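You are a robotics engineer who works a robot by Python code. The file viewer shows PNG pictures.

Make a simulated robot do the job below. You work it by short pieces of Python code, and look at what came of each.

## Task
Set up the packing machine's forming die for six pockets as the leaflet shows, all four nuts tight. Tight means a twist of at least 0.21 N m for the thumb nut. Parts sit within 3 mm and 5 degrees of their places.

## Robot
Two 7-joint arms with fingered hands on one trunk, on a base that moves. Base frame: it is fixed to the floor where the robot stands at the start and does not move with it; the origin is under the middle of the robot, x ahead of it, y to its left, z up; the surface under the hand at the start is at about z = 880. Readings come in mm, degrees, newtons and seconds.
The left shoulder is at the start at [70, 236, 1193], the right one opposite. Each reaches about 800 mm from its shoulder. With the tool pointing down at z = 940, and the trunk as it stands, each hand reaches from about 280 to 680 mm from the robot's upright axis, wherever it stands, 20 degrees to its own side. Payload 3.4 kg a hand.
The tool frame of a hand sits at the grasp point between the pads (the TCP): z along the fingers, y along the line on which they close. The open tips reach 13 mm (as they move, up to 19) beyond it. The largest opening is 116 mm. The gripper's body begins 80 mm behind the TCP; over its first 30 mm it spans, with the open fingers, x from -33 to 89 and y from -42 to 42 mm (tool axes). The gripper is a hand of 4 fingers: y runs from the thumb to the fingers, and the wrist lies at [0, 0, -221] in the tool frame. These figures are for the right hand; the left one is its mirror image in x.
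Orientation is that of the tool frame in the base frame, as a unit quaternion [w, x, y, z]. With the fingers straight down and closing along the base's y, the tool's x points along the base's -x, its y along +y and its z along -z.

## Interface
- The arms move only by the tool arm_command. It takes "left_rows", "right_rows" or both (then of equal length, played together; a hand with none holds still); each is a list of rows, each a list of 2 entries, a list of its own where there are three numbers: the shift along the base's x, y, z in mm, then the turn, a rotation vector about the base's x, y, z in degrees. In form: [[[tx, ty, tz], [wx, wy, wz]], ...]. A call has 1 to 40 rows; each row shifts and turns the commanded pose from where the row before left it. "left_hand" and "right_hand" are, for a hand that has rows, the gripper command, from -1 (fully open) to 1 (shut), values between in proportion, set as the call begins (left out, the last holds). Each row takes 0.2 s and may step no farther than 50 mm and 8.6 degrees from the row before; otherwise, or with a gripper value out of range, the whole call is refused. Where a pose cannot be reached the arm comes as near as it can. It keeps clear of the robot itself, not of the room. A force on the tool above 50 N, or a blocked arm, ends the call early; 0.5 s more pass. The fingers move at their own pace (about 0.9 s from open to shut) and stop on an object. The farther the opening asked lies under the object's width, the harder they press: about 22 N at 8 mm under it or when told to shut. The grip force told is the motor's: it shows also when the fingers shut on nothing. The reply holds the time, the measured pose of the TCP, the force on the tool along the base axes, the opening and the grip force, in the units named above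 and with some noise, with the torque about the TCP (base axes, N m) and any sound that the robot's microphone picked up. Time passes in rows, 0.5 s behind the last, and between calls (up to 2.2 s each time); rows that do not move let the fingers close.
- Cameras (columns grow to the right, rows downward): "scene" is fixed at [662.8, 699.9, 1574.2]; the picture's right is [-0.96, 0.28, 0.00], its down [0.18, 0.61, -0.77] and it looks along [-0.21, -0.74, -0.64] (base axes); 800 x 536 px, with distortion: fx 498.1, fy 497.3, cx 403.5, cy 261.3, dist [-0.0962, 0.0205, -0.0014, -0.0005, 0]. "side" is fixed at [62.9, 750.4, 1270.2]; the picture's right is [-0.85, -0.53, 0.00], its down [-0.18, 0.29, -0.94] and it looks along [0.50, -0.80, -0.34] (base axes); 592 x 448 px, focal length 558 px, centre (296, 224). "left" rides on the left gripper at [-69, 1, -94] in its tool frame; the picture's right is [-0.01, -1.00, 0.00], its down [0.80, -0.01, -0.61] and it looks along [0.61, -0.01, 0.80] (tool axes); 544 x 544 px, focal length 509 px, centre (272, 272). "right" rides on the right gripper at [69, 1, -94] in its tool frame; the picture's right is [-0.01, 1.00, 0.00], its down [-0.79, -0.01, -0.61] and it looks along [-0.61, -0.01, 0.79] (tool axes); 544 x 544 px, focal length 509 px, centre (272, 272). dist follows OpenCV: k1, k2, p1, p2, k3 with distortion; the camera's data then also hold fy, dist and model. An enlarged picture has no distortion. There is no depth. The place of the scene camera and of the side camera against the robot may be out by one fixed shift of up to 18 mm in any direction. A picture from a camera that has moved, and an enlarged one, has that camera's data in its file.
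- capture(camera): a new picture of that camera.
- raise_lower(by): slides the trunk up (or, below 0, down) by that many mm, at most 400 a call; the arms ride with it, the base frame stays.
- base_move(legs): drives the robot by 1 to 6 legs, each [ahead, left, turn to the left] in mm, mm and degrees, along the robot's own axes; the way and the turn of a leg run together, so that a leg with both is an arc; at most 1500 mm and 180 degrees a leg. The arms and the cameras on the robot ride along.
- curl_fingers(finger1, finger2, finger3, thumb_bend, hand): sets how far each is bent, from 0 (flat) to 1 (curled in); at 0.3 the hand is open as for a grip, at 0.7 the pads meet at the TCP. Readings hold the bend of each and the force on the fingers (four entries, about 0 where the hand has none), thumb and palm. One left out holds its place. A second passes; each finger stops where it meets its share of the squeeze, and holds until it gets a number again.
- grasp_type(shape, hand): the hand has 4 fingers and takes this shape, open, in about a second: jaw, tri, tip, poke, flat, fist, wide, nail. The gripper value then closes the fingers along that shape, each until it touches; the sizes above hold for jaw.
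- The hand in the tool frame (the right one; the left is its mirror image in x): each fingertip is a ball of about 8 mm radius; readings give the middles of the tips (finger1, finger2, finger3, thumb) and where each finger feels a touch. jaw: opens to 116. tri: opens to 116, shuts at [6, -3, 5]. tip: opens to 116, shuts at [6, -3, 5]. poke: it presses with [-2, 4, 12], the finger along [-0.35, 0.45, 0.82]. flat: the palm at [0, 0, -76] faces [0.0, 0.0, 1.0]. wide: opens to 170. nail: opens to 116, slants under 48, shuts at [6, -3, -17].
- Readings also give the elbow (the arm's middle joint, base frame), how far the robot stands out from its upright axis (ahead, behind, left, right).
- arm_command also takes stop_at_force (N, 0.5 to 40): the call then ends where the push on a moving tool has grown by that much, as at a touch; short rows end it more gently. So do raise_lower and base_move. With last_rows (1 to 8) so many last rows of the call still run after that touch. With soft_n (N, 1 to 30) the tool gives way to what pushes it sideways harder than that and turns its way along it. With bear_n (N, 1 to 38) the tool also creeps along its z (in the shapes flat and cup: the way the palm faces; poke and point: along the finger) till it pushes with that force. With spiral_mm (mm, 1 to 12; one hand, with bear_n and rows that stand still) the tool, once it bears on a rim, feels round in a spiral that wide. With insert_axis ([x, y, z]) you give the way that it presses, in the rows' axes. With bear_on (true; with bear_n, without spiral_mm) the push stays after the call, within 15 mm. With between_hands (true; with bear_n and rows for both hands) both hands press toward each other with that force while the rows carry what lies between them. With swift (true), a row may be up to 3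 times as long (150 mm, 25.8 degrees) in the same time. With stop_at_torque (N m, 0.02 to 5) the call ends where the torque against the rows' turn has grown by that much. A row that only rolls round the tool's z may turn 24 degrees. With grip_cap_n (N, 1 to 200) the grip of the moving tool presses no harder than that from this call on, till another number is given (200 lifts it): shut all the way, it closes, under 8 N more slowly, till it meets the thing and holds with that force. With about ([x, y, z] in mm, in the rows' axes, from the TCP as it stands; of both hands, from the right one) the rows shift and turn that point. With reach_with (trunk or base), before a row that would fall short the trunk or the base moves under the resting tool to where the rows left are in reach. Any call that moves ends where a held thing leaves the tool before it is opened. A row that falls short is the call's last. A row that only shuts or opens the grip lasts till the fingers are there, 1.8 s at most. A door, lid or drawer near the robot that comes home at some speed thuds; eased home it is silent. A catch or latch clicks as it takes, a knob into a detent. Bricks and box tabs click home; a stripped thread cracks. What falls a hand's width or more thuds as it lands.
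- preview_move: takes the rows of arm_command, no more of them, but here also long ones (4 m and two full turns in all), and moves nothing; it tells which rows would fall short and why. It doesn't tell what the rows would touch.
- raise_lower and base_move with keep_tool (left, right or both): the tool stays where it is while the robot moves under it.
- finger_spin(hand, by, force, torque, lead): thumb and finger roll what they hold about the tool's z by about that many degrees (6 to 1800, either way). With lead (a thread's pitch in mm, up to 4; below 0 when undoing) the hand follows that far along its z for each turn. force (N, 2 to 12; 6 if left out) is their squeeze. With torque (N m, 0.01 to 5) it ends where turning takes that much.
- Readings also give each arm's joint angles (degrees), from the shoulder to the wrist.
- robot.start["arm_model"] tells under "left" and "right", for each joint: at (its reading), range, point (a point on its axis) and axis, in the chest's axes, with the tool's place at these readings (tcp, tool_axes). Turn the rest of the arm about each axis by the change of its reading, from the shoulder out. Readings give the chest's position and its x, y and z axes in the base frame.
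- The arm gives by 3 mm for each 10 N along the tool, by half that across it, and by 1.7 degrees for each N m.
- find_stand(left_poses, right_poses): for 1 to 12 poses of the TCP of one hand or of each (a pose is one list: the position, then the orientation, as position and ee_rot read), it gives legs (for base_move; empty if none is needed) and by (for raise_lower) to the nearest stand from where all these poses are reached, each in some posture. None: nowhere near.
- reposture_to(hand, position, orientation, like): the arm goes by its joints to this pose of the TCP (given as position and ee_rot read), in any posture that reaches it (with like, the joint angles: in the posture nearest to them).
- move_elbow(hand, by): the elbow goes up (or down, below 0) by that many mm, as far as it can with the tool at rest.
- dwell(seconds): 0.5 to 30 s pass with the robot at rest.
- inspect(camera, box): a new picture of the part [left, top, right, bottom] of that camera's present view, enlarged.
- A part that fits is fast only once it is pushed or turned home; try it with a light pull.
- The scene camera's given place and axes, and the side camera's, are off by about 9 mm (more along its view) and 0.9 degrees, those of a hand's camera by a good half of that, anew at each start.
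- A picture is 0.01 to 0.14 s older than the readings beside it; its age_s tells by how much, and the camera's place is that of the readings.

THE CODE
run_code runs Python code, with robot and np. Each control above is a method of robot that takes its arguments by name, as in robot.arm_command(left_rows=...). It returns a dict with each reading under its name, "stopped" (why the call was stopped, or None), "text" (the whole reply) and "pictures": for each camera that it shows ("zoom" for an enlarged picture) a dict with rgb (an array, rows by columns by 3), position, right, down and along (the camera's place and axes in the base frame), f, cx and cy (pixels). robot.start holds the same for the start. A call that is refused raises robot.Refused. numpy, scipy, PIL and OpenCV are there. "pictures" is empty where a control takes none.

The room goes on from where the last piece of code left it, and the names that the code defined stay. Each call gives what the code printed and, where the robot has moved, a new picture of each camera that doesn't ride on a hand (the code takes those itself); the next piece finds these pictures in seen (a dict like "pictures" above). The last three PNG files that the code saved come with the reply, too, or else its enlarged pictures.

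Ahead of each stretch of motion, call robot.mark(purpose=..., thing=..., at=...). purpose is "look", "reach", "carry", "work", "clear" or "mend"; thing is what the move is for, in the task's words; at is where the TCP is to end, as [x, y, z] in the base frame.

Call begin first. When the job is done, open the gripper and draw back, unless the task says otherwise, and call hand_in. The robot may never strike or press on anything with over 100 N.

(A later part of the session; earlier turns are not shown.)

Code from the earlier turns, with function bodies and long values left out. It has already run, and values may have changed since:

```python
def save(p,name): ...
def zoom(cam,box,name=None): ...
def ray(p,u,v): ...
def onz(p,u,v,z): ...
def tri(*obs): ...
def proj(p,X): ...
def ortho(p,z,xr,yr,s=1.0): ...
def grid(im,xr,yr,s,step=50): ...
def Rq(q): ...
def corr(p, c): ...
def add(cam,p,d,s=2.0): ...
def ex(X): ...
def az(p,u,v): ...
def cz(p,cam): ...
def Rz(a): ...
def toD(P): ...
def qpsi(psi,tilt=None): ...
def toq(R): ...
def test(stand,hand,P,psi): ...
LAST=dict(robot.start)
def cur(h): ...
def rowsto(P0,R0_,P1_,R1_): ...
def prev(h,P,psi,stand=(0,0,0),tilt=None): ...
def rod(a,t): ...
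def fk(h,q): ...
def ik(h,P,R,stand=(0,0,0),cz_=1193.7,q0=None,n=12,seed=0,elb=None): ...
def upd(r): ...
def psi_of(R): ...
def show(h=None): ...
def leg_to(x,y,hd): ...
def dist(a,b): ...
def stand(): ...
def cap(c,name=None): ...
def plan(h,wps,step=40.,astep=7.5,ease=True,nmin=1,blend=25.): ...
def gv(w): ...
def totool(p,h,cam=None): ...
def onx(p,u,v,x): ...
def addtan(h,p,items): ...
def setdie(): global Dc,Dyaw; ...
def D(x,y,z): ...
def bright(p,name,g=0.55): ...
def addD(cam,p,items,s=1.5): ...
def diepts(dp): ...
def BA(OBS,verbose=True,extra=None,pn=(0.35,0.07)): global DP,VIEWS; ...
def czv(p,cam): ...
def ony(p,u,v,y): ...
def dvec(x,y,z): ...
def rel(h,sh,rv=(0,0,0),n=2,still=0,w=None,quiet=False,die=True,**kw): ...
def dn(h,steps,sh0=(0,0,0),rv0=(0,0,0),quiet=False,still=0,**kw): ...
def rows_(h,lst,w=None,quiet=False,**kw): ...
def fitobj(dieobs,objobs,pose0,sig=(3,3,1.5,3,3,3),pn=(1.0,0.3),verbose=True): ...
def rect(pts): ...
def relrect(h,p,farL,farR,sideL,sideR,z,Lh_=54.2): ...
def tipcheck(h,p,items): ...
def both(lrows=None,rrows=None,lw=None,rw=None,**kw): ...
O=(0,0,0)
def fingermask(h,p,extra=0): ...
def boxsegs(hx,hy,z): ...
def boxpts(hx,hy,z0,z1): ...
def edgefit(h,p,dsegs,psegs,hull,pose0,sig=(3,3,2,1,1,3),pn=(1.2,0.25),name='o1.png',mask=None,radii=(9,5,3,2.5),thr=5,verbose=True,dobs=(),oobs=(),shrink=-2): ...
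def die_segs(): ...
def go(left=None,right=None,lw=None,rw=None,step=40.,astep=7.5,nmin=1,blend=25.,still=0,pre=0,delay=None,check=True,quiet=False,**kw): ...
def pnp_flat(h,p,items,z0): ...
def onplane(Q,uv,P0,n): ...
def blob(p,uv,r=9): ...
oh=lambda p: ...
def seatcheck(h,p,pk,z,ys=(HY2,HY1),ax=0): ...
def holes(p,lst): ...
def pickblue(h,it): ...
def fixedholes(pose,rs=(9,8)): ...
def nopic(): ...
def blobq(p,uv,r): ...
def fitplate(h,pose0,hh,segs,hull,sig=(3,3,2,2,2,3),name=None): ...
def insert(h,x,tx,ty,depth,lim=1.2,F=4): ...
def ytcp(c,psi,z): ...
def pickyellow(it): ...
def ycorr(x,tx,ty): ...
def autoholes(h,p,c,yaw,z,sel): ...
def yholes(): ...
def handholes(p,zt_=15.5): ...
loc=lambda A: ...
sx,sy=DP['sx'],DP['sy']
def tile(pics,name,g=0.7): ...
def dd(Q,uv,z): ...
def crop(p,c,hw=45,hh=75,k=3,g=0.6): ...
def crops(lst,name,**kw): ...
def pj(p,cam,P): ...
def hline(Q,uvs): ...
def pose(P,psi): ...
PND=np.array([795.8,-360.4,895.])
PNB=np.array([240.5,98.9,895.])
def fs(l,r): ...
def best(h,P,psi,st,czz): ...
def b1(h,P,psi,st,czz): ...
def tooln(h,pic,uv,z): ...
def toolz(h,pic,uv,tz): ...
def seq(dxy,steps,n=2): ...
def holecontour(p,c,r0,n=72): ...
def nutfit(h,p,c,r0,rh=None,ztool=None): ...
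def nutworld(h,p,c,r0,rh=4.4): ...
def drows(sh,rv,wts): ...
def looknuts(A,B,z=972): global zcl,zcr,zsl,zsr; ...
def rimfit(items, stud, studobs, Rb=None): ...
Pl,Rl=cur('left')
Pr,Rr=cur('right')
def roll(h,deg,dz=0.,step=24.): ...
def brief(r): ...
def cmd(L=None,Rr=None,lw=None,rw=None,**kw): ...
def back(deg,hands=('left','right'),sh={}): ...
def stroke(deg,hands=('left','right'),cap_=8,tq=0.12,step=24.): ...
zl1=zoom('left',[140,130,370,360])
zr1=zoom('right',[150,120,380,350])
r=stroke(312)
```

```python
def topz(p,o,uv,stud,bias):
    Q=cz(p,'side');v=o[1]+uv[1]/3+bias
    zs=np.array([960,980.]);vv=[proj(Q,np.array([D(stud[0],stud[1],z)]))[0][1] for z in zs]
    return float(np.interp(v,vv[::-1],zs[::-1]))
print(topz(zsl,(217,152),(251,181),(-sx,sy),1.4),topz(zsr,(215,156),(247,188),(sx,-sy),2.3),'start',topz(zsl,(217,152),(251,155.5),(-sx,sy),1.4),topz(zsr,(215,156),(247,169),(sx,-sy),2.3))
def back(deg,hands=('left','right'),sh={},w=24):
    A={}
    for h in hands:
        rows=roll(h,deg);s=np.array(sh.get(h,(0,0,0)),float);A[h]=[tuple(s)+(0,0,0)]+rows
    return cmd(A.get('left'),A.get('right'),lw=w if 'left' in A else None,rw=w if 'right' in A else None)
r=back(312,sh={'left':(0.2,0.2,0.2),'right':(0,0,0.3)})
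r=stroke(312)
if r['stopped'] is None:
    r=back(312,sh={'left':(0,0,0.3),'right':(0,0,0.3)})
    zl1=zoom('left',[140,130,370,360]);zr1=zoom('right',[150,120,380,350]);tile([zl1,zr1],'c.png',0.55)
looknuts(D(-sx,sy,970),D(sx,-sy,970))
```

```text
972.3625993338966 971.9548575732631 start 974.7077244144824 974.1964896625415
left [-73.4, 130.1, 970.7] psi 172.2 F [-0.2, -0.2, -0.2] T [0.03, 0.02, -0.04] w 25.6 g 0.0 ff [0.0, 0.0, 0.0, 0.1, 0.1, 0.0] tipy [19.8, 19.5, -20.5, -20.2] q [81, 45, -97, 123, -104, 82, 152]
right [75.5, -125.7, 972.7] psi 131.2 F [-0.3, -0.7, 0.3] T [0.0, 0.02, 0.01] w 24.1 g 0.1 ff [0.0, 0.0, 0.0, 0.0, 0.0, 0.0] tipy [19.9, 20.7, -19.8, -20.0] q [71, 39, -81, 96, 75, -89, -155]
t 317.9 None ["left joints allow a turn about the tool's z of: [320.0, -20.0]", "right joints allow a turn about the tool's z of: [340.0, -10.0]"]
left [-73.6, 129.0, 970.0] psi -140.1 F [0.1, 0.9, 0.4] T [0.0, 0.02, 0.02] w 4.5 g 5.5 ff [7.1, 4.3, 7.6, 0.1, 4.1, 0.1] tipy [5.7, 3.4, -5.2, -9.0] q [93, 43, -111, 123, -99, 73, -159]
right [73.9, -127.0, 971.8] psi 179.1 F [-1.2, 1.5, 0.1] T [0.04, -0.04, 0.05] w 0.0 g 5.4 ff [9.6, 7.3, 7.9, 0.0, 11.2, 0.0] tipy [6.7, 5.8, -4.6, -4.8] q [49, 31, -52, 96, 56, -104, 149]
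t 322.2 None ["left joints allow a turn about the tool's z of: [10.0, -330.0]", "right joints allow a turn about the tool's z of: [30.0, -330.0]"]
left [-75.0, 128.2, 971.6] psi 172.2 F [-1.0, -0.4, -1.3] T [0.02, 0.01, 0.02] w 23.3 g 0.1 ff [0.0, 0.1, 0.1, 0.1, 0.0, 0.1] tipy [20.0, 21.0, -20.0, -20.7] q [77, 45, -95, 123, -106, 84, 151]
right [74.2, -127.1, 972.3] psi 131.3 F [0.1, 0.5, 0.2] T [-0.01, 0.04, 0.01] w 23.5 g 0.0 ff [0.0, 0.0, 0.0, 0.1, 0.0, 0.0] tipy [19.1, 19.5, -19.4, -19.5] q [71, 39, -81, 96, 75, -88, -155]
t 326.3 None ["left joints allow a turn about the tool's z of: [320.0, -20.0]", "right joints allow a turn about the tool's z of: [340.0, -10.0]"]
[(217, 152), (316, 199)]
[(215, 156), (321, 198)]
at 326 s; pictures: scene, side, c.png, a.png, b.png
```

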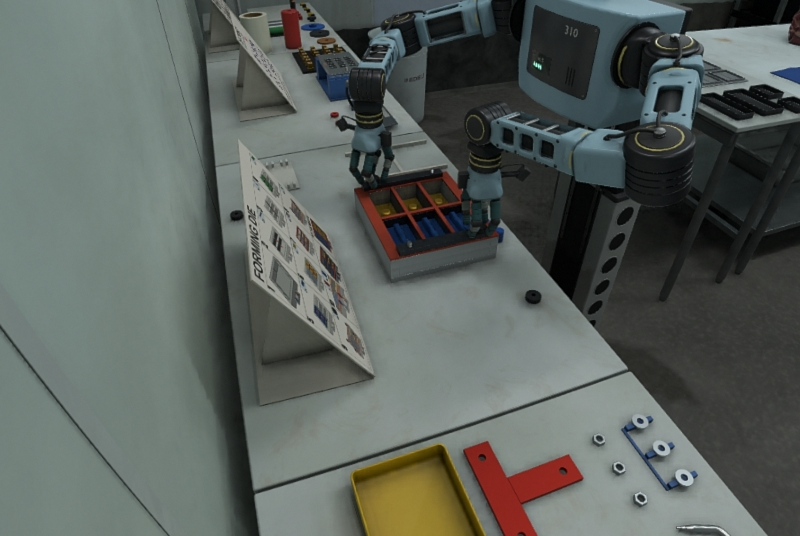

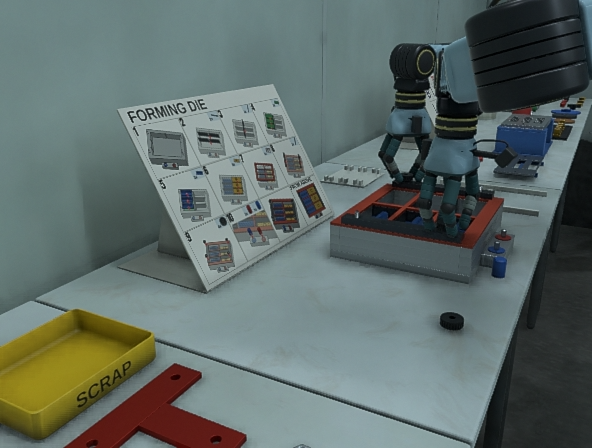

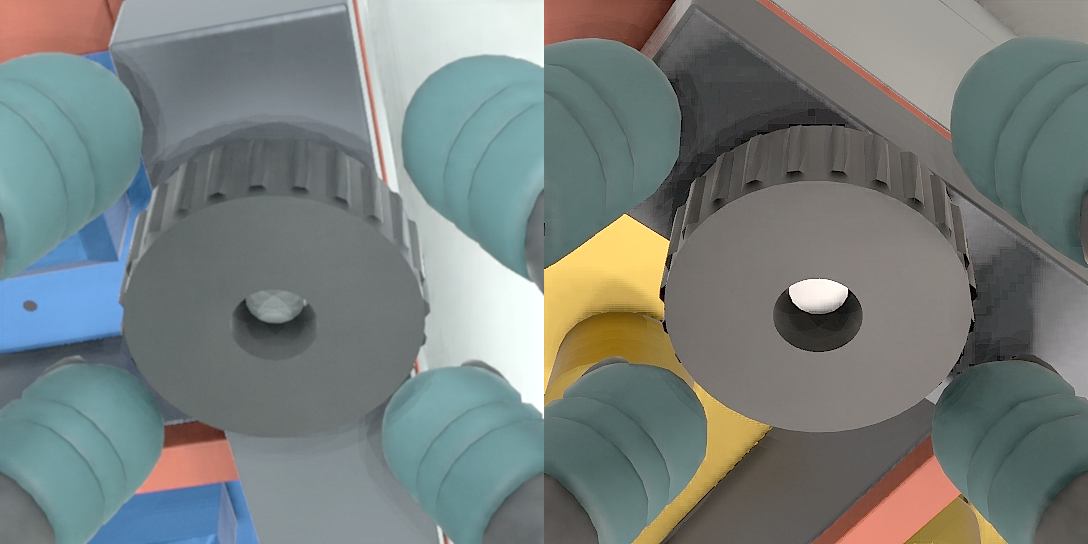

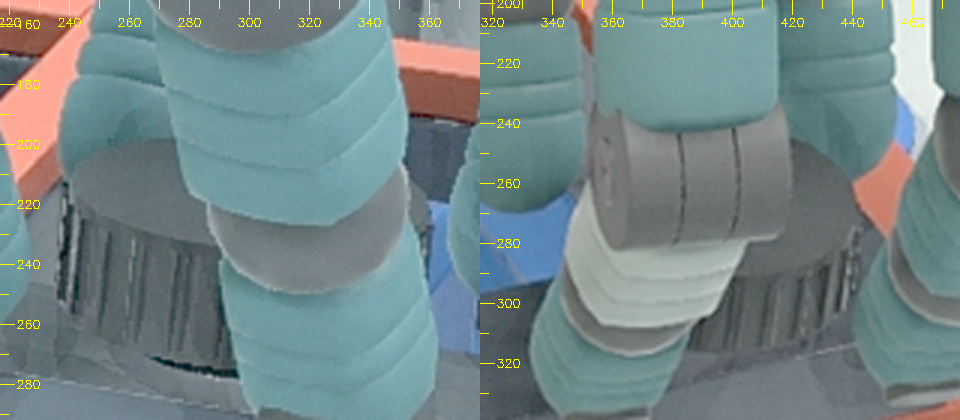

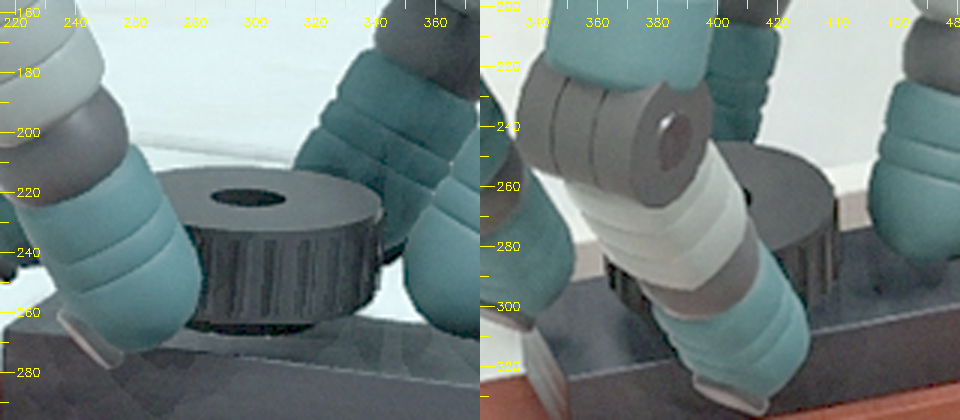

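```python
def stroke(deg,hands=('left','right'),cap_=8,tq=0.12,step=24.,sh={},lead=1.25):
    A={h:[tuple(sh.get(h,(0,0,0))),O]+roll(h,-deg,-lead*deg/360,step) for h in hands}
    return cmd(A.get('left'),A.get('right'),lw=0 if 'left' in A else None,rw=0 if 'right' in A else None,grip_cap_n=cap_,stop_at_torque=tq)
r=stroke(312,sh={'left':(0,0,0.4),'right':(0,0,0.9)})
if r['stopped'] is None:
    r=back(312,sh={'left':(0,0,0.5),'right':(0,0,0.8)})
    zl1=zoom('left',[140,130,370,360]);zr1=zoom('right',[150,120,380,350]);tile([zl1,zr1],'c.png',0.55)
looknuts(D(-sx,sy,970),D(sx,-sy,970));print(LAST['left_elbow'],LAST['right_elbow'])
```

```text
left [-75.1, 129.2, 969.4] psi -140.0 F [-2.9, 0.6, -0.2] T [0.0, 0.01, 0.04] w 0.2 g 8.5 ff [8.1, 9.0, 10.4, 0.1, 8.9, 0.0] tipy [7.4, 5.6, -5.9, -3.8] q [93, 43, -111, 123, -99, 73, -159]
right [73.9, -127.4, 971.9] psi 179.4 F [-1.5, -3.6, 0.8] T [-0.02, -0.05, 0.07] w 0.0 g 5.8 ff [9.7, 8.0, 6.7, 0.0, 8.2, 0.0] tipy [7.4, 4.6, -4.7, -6.4] q [49, 31, -52, 95, 56, -104, 149]
t 331.1 None ["left joints allow a turn about the tool's z of: [10.0, -330.0]", "right joints allow a turn about the tool's z of: [30.0, -330.0]"]
left [-74.4, 128.8, 970.0] psi 172.2 F [-0.5, -0.2, 0.9] T [0.01, -0.01, 0.0] w 24.7 g 0.0 ff [0.0, 0.1, 0.0, 0.1, 0.1, 0.0] tipy [21.0, 19.6, -20.4, -20.3] q [76, 46, -94, 123, -106, 84, 151]
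right [75.7, -126.7, 972.3] psi 131.3 F [0.2, 0.2, -0.6] T [-0.01, -0.01, -0.02] w 24.3 g 0.1 ff [0.0, 0.0, 0.0, 0.0, 0.1, 0.0] tipy [20.4, 19.5, -20.2, -20.4] q [71, 39, -82, 95, 75, -88, -156]
t 335.1 None ["left joints allow a turn about the tool's z of: [320.0, -20.0]", "right joints allow a turn about the tool's z of: [340.0, -10.0]"]
[(217, 152), (316, 199)]
[(215, 156), (321, 198)]
[162.8, 220.5, 1231.7] [315.2, -560.9, 1214.5]
at 335 s; pictures: scene, side, c.png, a.png, b.png
```

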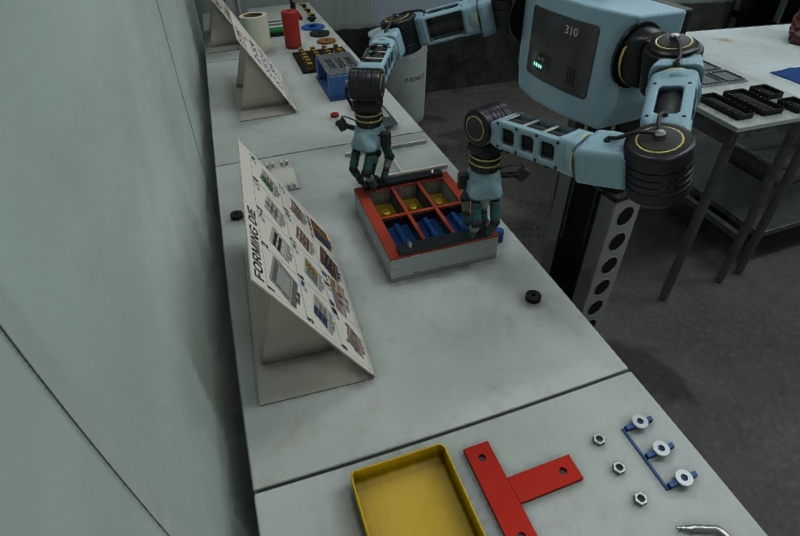

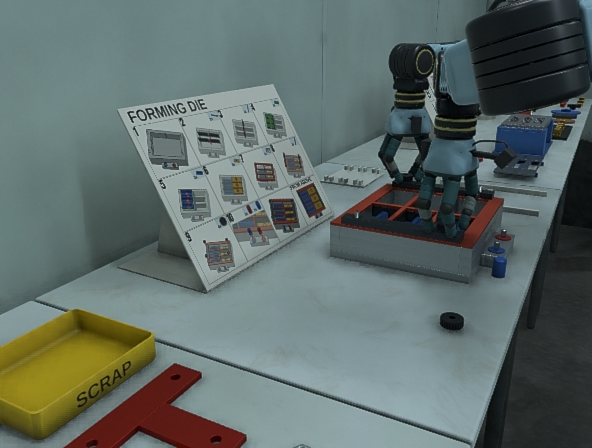

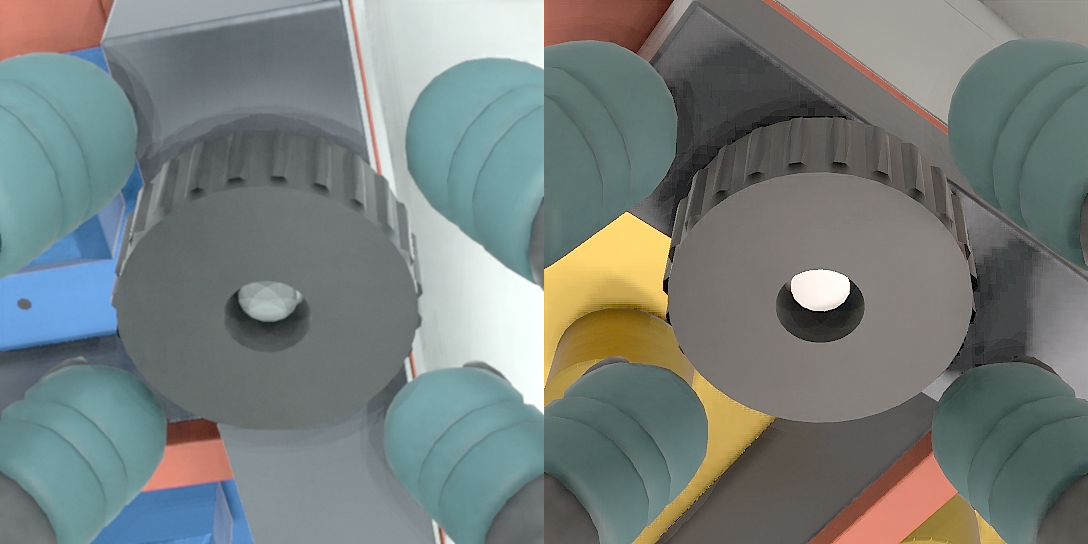

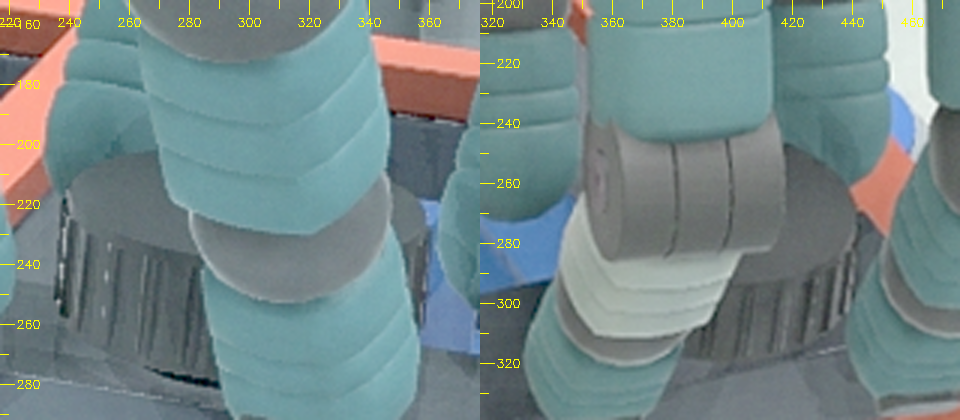

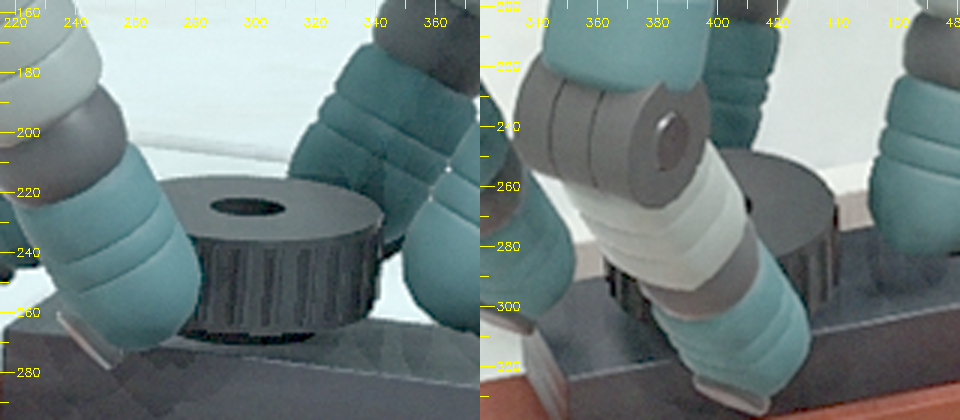

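```python
r=stroke(312,sh={'left':(-0.3,0,0.4),'right':(-0.2,0,0.5)},step=13,tq=0.09)
zl1=zoom('left',[140,130,370,360]);zr1=zoom('right',[150,120,380,350]);tile([zl1,zr1],'c.png',0.55)
looknuts(D(-sx,sy,970),D(sx,-sy,970))
```

```text
left [-73.3, 130.0, 969.6] psi -70.8 F [-0.4, 0.7, 0.0] T [0.04, 0.01, 0.04] w 3.1 g 8.1 ff [8.2, 8.8, 11.0, 0.1, 6.0, 0.0] tipy [6.0, 4.5, -6.4, -7.7] q [89, 43, -107, 123, -100, 76, -90]
right [75.4, -126.7, 972.2] psi -111.9 F [-0.3, -1.0, -0.4] T [0.06, -0.02, -0.04] w 0.0 g 8.1 ff [11.1, 7.7, 9.1, 0.1, 11.0, 0.0] tipy [7.0, 4.8, -4.3, -5.2] q [55, 34, -61, 95, 63, -100, 83]
t 340.7 stopped in row 22 (left hand): the torque grew by the amount asked; the commanded pose is now the measured one ["left joints allow a turn about the tool's z of: [80.0, -260.0]", "right joints allow a turn about the tool's z of: [100.0, -260.0]", 'stopped in row 22 (left hand): the torque grew by the amount asked; the commanded pose is now the measured one']
[(217, 152), (316, 199)]
[(215, 156), (321, 198)]
at 341 s; pictures: scene, side, c.png, a.png, b.png
```

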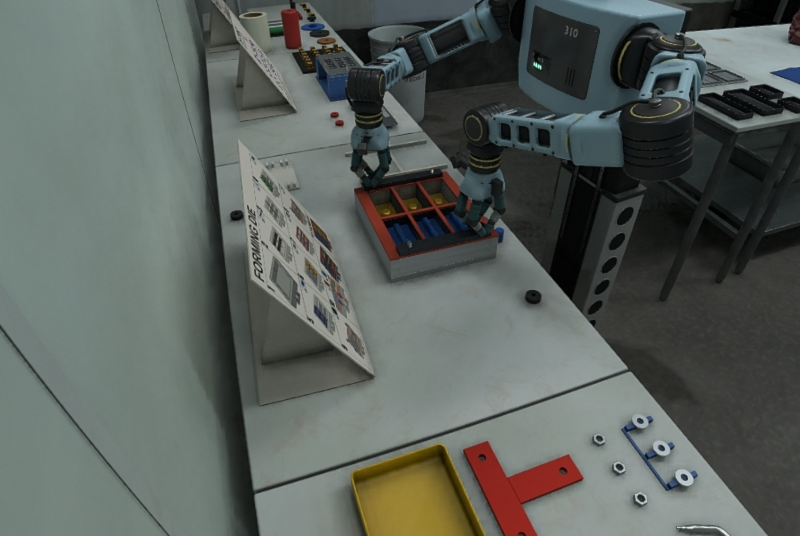

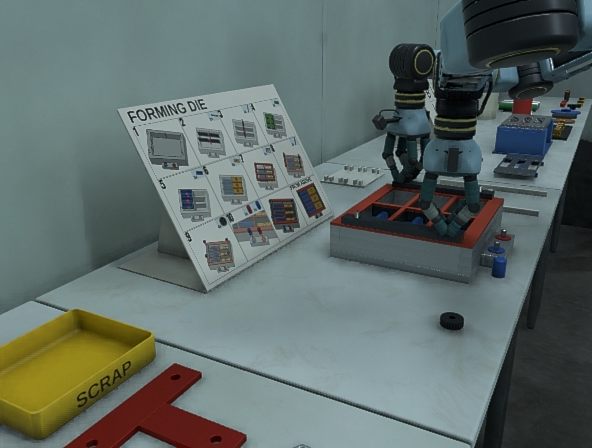

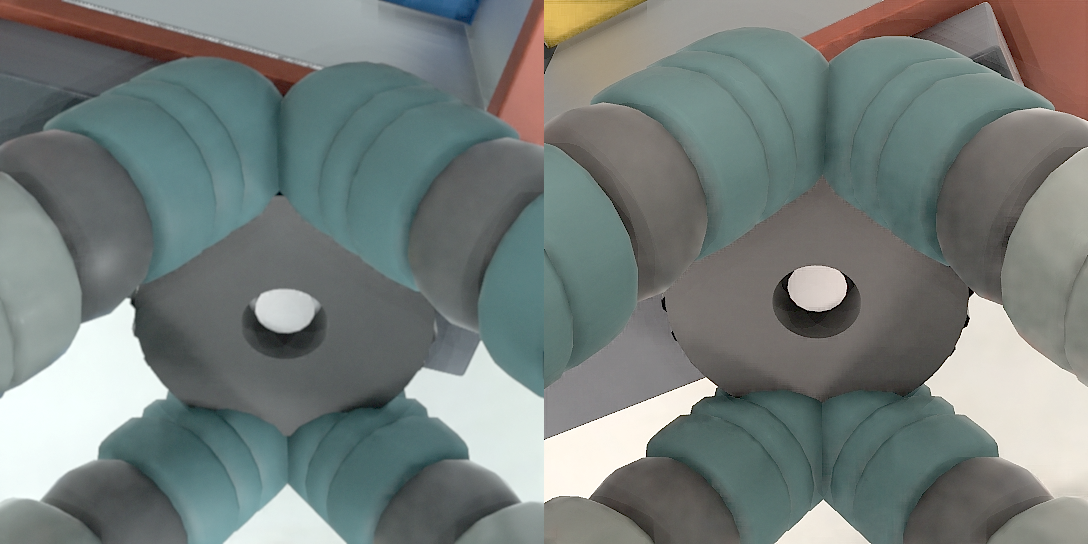

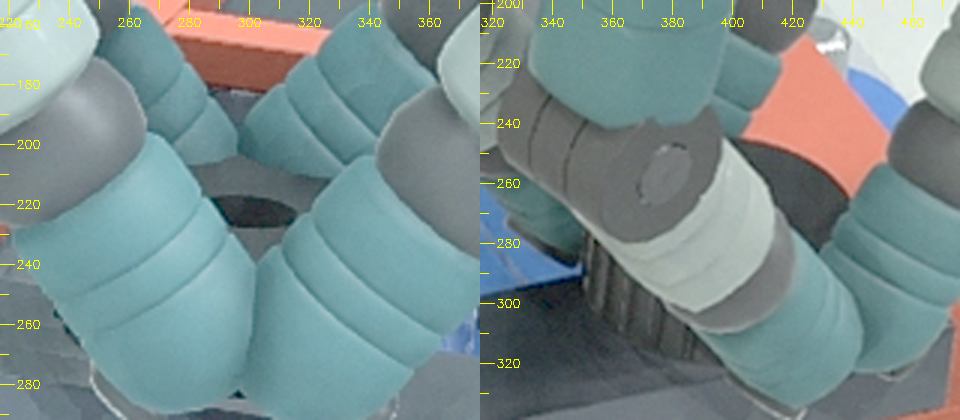

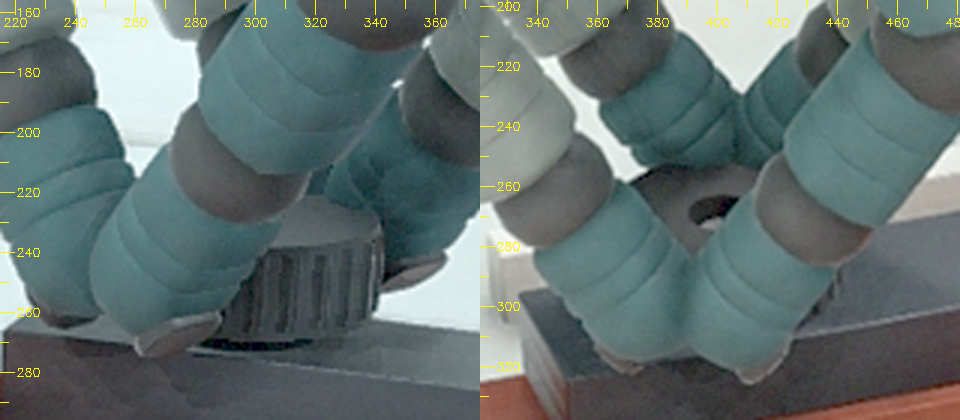

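```python
r=cmd(roll('left',-69,-0.2,7),roll('right',-69,-0.2,7),stop_at_torque=0.16)
zl1=zoom('left',[140,130,370,360]);zr1=zoom('right',[150,120,380,350]);tile([zl1,zr1],'c.png',0.55)
looknuts(D(-sx,sy,970),D(sx,-sy,970))
```

```text
left [-73.1, 129.8, 969.9] psi -83.8 F [0.7, 1.4, 0.8] T [0.04, 0.01, 0.1] w 1.5 g 8.2 ff [7.8, 9.8, 9.8, 0.1, 6.4, 0.1] tipy [6.4, 4.1, -7.8, -6.7] q [89, 43, -107, 123, -100, 76, -103]
right [75.2, -126.6, 972.2] psi -125.0 F [1.2, -0.5, 0.4] T [0.02, -0.01, 0.06] w 0.0 g 7.6 ff [12.7, 8.6, 9.7, 0.0, 11.7, 0.0] tipy [6.5, 4.8, -3.0, -4.9] q [54, 34, -59, 96, 61, -100, 96]
t 341.9 stopped in row 4 (left hand): the torque grew by the amount asked; the commanded pose is now the measured one ["left joints allow a turn about the tool's z of: [70.0, -280.0]", "right joints allow a turn about the tool's z of: [90.0, -270.0]", 'stopped in row 4 (left hand): the torque grew by the amount asked; the commanded pose is now the measured one']
[(217, 152), (316, 199)]
[(215, 156), (321, 198)]
at 342 s; pictures: scene, side, c.png, a.png, b.png
```

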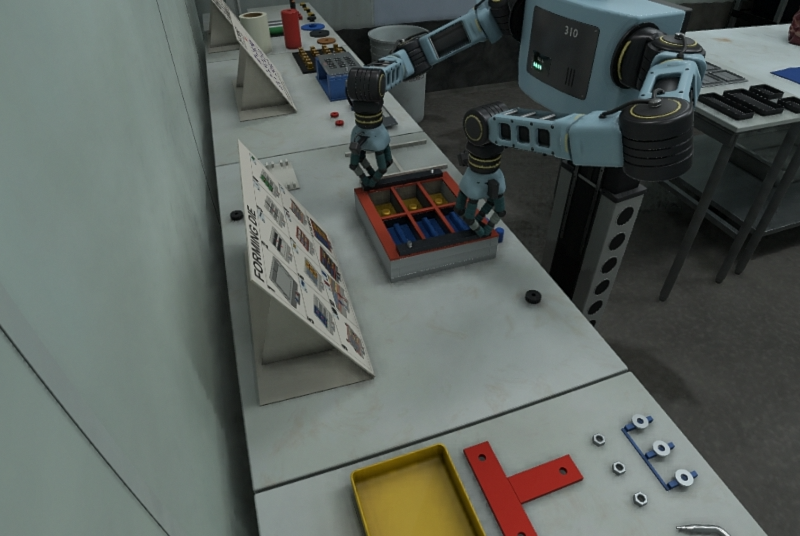

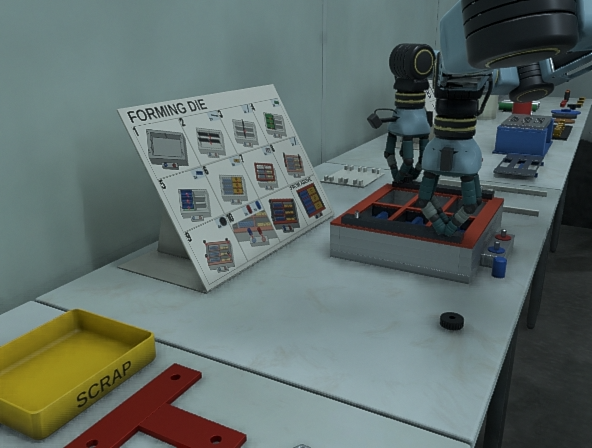

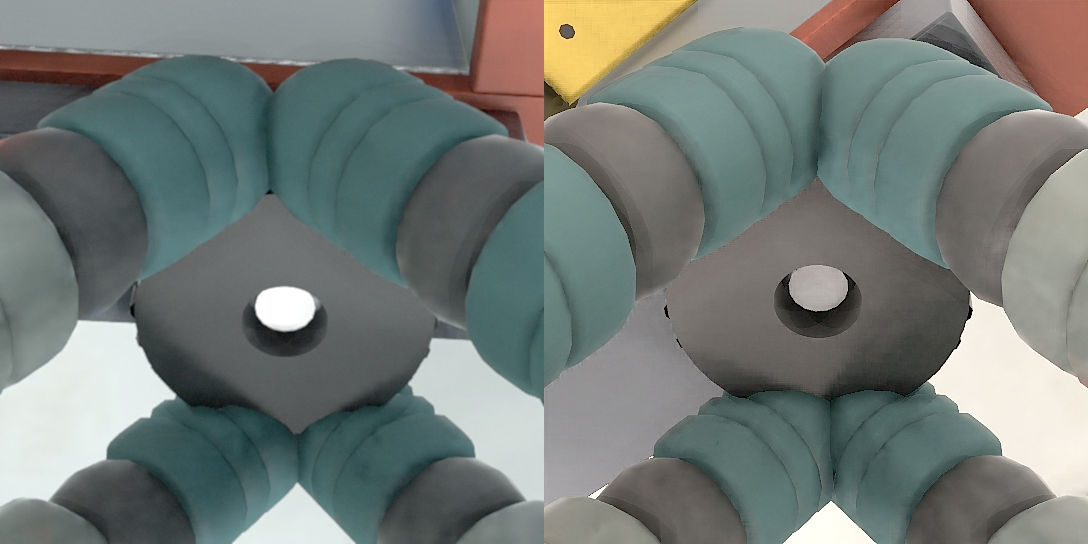

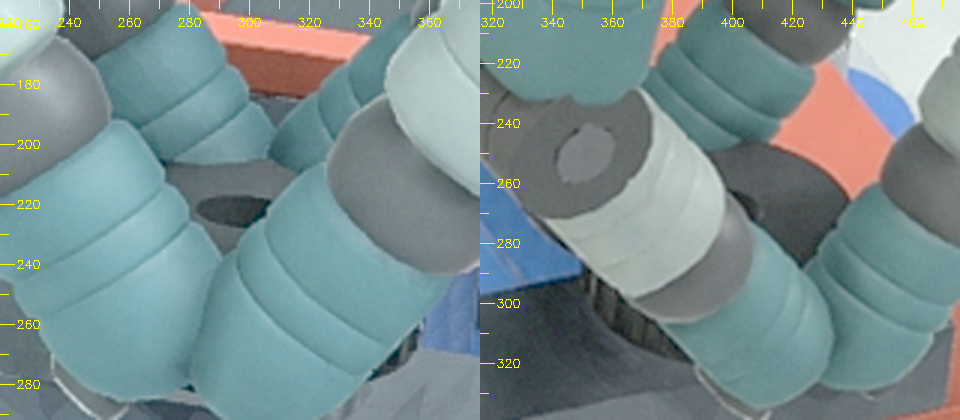

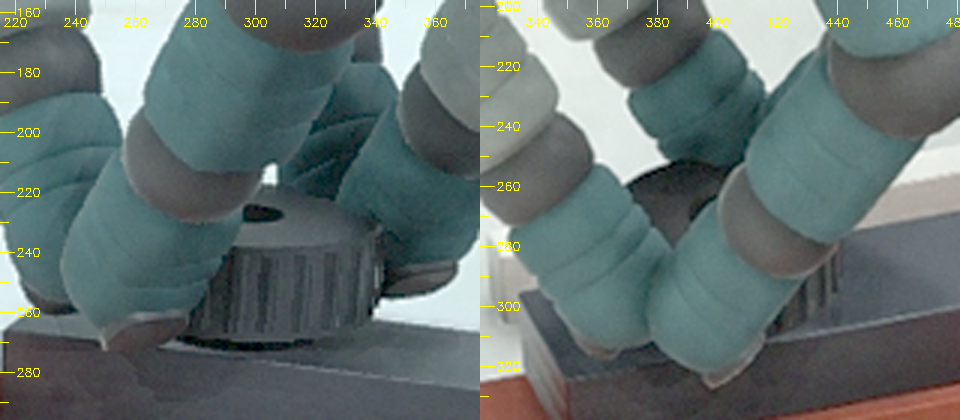

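```python
r=cmd([O]+roll('left',-12,0,3)+[O],[O]+roll('right',-12,0,3)+[O],lw=0,rw=0,grip_cap_n=12,stop_at_torque=0.3)
zl1=zoom('left',[140,130,370,360]);zr1=zoom('right',[150,120,380,350]);tile([zl1,zr1],'c.png',0.55)
```

```text
left [-74.2, 130.1, 971.1] psi -95.7 F [0.4, -0.5, -0.3] T [0.02, 0.02, 0.25] w 0.6 g 12.2 ff [13.4, 0.0, 0.0, 0.1, 0.0, 0.0] tipy [6.6, 2.7, -7.8, -5.1] q [90, 44, -107, 123, -100, 76, -115]
right [75.1, -126.6, 972.1] psi -136.7 F [1.2, 3.0, -0.4] T [0.07, -0.03, 0.21] w 0.0 g 11.6 ff [20.8, 12.4, 12.4, 0.0, 15.7, 0.1] tipy [6.1, 6.0, -2.3, -6.1] q [52, 33, -57, 96, 60, -101, 107]
t 344.8 None ["left joints allow a turn about the tool's z of: [50.0, -290.0]", "right joints allow a turn about the tool's z of: [70.0, -280.0]"]
at 345 s; pictures: scene, side, c.png
```

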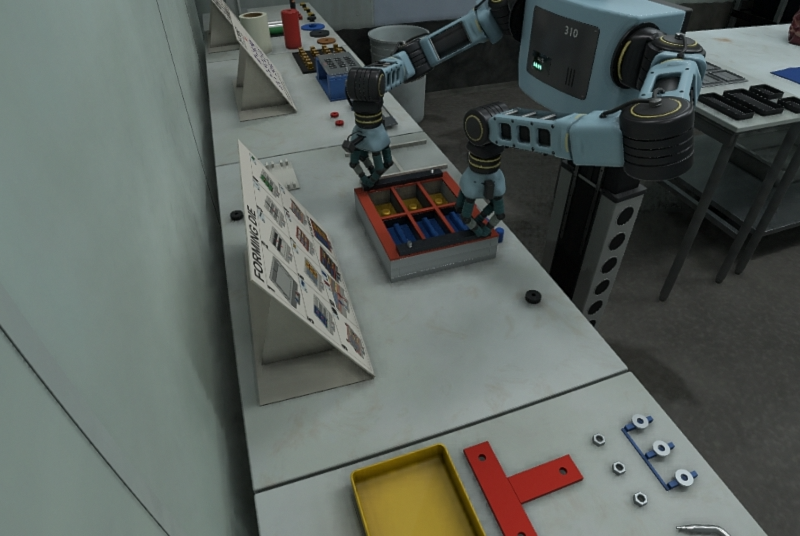

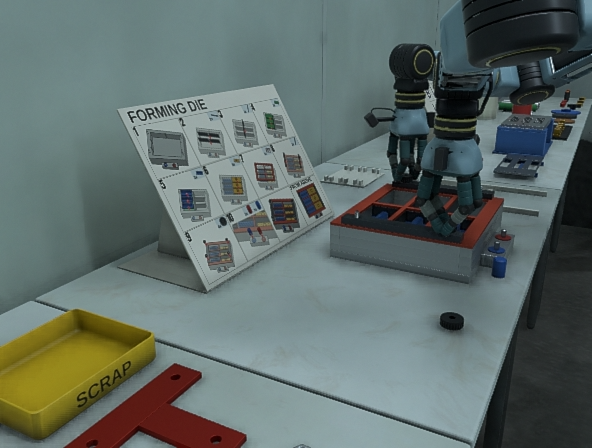

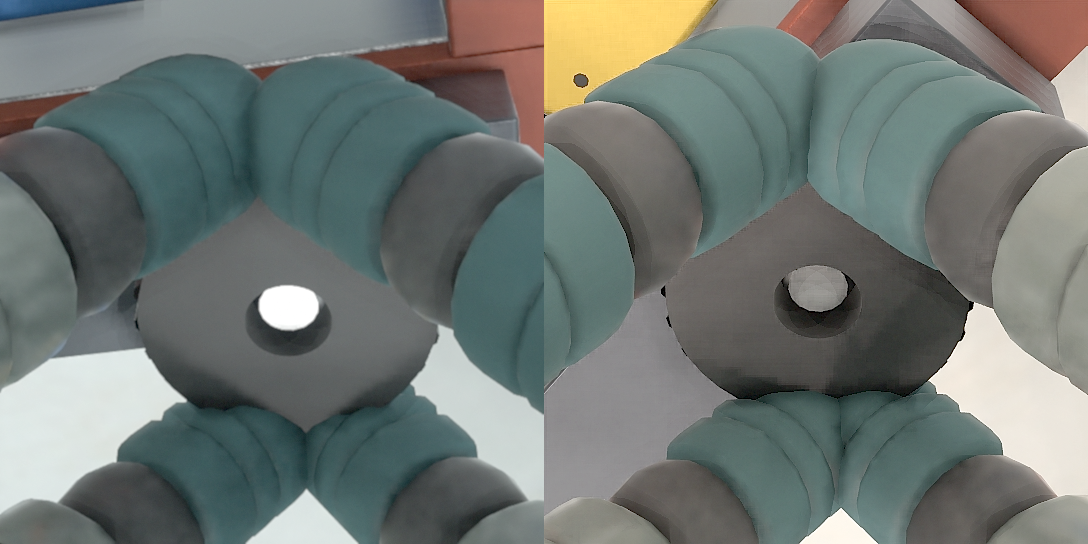

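```python
r=cmd([O]+roll('left',-8,0,2.7)+[O],roll('right',-11,0,2.8)+[O],stop_at_torque=0.25)
t=robot.capture(camera='left');print([k for k in t.keys()])
zl1=zoom('left',[140,130,370,360]);zr1=zoom('right',[150,120,380,350]);tile([zl1,zr1],'c.png',0.55)
```

```text
left [-74.2, 130.0, 971.2] psi -103.5 F [1.8, -1.7, 0.0] T [-0.03, -0.01, 0.26] w 0.5 g 12.0 ff [13.9, 0.0, 0.0, 0.0, 13.2, 0.1] tipy [6.6, 2.2, -7.8, -4.4] q [90, 43, -108, 123, -100, 76, -122]
right [75.2, -126.7, 972.1] psi -147.7 F [0.0, 3.1, 0.0] T [0.04, 0.02, 0.31] w 0.0 g 11.5 ff [22.6, 13.2, 13.1, 0.0, 0.0, 0.0] tipy [5.3, 6.0, -1.3, -6.1] q [51, 33, -55, 96, 59, -102, 117]
t 346.2 None ["left joints allow a turn about the tool's z of: [50.0, -300.0]", "right joints allow a turn about the tool's z of: [60.0, -290.0]"]
['stopped', 'text', 'taken', 'pictures']
at 346 s; pictures: scene, side, c.png
```

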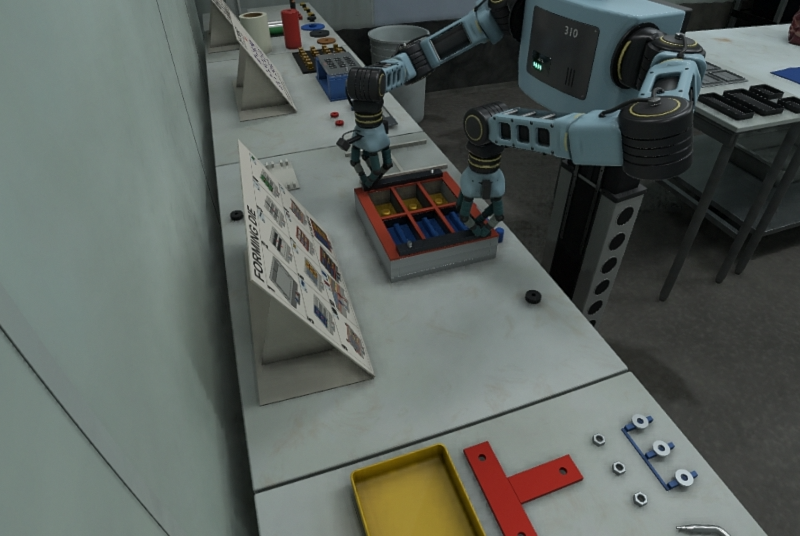

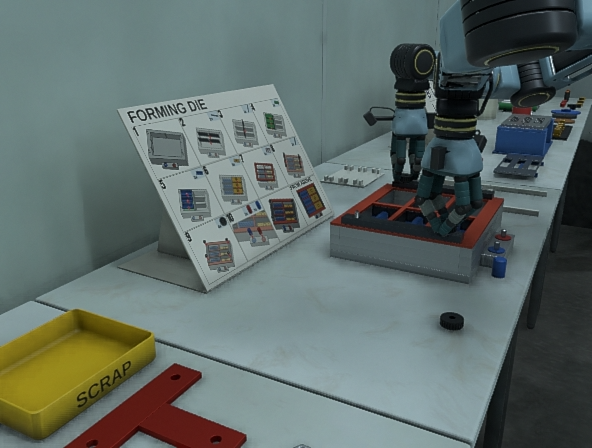

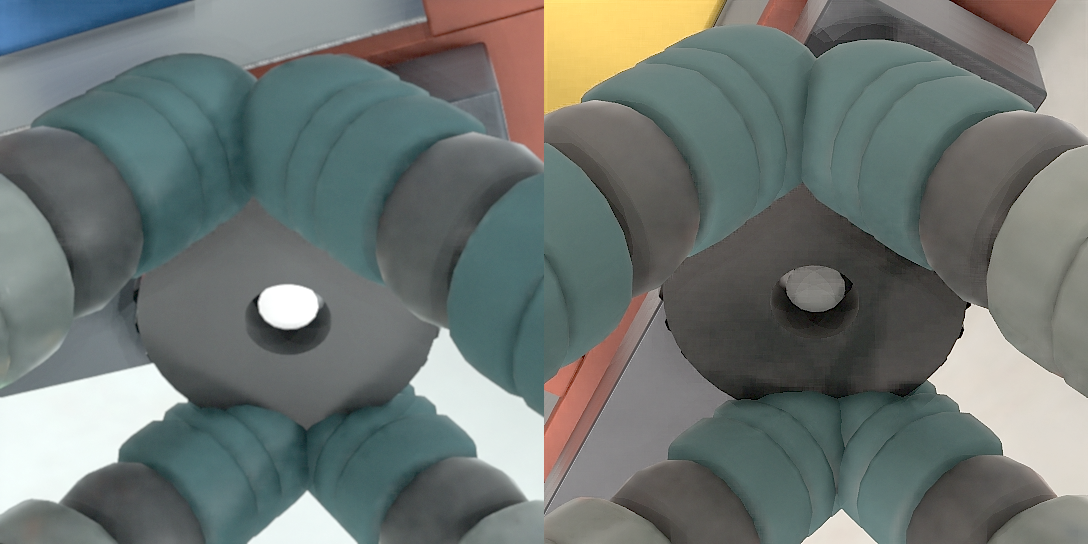

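```python
r=cmd(roll('left',-12,0,3)+[O],roll('right',-6,0,1.5)+[O],stop_at_torque=0.2)
zl1=zoom('left',[140,130,370,360]);zr1=zoom('right',[150,120,380,350]);tile([zl1,zr1],'c.png',0.55)
```

```text
left [-74.1, 129.6, 971.0] psi -115.5 F [2.0, -1.7, 0.2] T [-0.06, 0.02, 0.33] w 0.0 g 12.5 ff [13.0, 0.0, 0.0, 0.0, 15.5, 0.1] tipy [7.9, 2.2, -7.8, -4.4] q [90, 43, -108, 123, -101, 75, -134]
right [75.2, -126.6, 972.1] psi -153.7 F [0.0, 4.3, -0.9] T [0.05, -0.05, 0.33] w 0.0 g 11.2 ff [25.4, 14.0, 13.6, 0.1, 0.0, 0.0] tipy [5.3, 6.0, -1.3, -6.1] q [50, 32, -54, 96, 58, -103, 123]
t 347.7 None ["left joints allow a turn about the tool's z of: [30.0, -310.0]", "right joints allow a turn about the tool's z of: [60.0, -300.0]"]
at 348 s; pictures: scene, side, c.png
```

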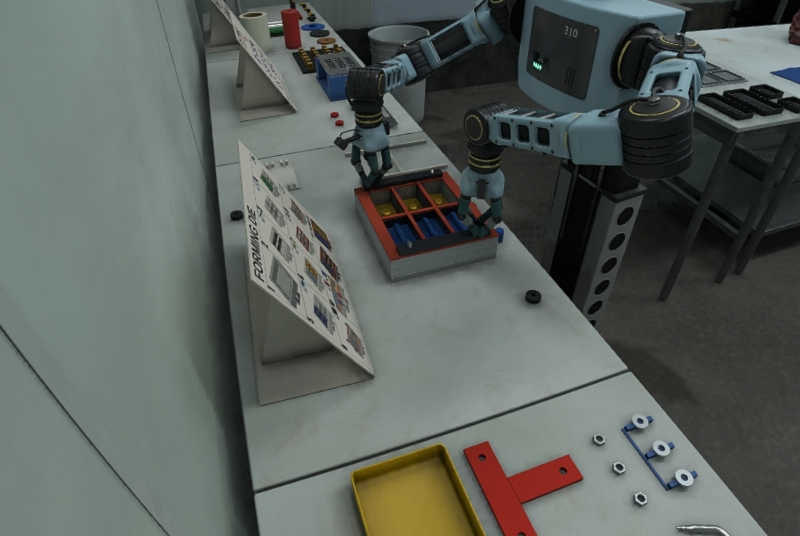

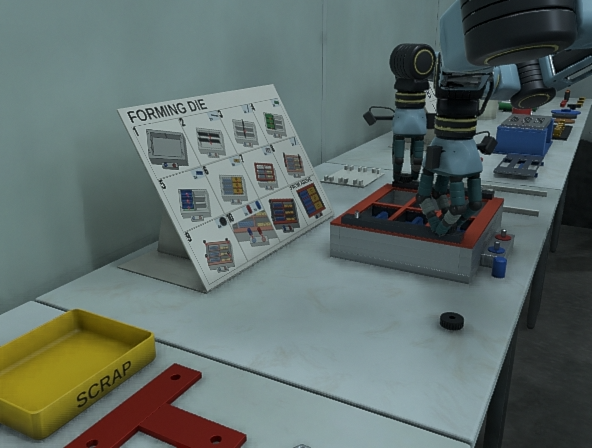

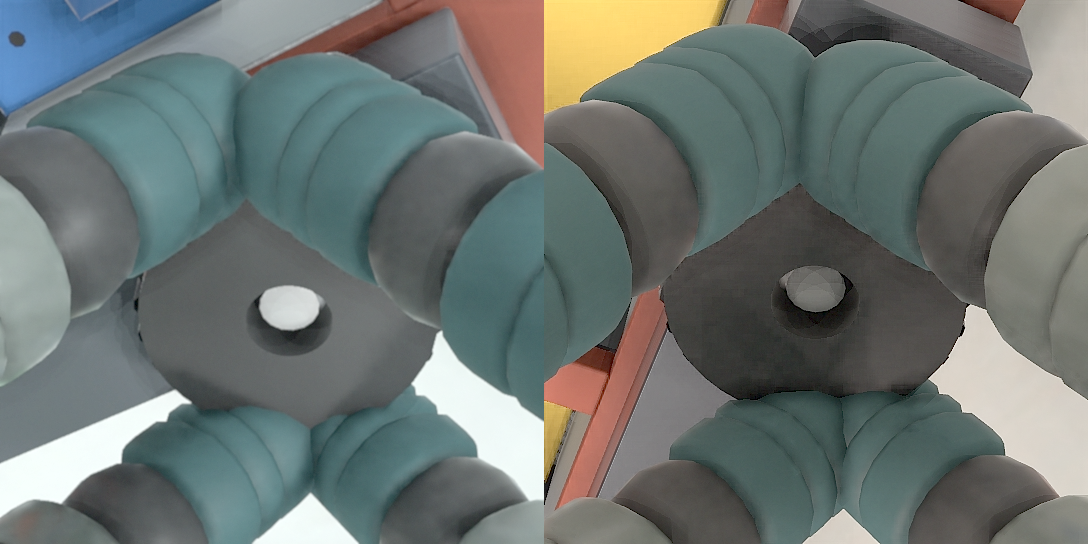

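```python
print(b1('left',PNB,120,(98.5,-235,31),1274),b1('right',PND,3.5,(98.5,-235,31),1274))
Pl,Rl=cur('left');Pr,Rr=cur('right')
robot.mark(purpose='clear',thing='thumb nut',at=(Pl+[0,0,30]).tolist())
r=cmd([O,(0,0,6),(0,0,12),(0,0,14)],[O,(0,0,6),(0,0,12),(0,0,14)],lw=30,rw=30)
zc2=zoom('scene',[340,140,520,290]);tile([zc2],'a.png',0.6)
robot.mark(purpose='reach',thing='thumb nut',at=[795.8,-360.4,895])
Lw=[([285,-35,1015],qpsi(-45)),([255,0,1015],qpsi(30)),([222,24,1005],qpsi(99))]
Rw=[([480,-400,1020],qpsi(-108)),([509,-600,1010],qpsi(-17.3))]
try: r=go(left=Lw,right=Rw,step=35,astep=18)
except robot.Refused as e:
    print('refused',e);r=go(left=Lw,right=Rw,step=35,astep=8)
```

```text
(9, [53, 68, -88, 135, -123, 78, 69]) (39, [62, 53, -73, 54, 80, -76, -63])
left [-76.1, 129.7, 1003.0] psi -116.0 F [-0.8, 0.1, -0.3] T [0.02, -0.01, -0.02] w 30.1 g 0.0 ff [0.1, 0.0, 0.1, 0.1, 0.0, 0.0] tipy [22.2, 22.8, -23.2, -22.8] q [93, 45, -105, 125, -96, 79, -135]
right [73.0, -127.3, 1004.2] psi -154.0 F [0.1, 1.3, 0.1] T [0.04, 0.02, -0.01] w 30.9 g 0.1 ff [0.0, 0.1, 0.0, 0.0, 0.1, 0.1] tipy [24.2, 23.8, -22.7, -22.7] q [55, 34, -56, 97, 63, -105, 125]
t 350.7 None ["left joints allow a turn about the tool's z of: [30.0, -310.0]", "right joints allow a turn about the tool's z of: [50.0, -300.0]"]
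refused row 2 steps farther than a row can; nothing moved
left [ 224.5   23.6 1004.1] psi 98.92 tiltxy [0.25, -0.06] F [-1.0, 1.3, -0.3] T [0.02, 0.01, -0.01] w 30.1 g 0.1 q [86.0, 72.0, -101.0, 143.0, -103.0, 82.0, 72.0]
t 357.7 stopped None base [-38.5, -234.5, 10.2] chest [-34.6, -233.8, 1285.1]
right [ 510.1 -602.  1009.8] psi -17.61 tiltxy [-0.17, 0.37] F [0.3, 0.2, 0.2] T [-0.01, -0.01, -0.01] w 30.9 g 0.0 q [52.0, 71.0, -52.0, 86.0, 78.0, -91.0, -52.0]
t 357.7 stopped None base [-38.5, -234.5, 10.2] chest [-34.6, -233.8, 1285.1]
at 358 s; pictures: scene, side, a.png
```

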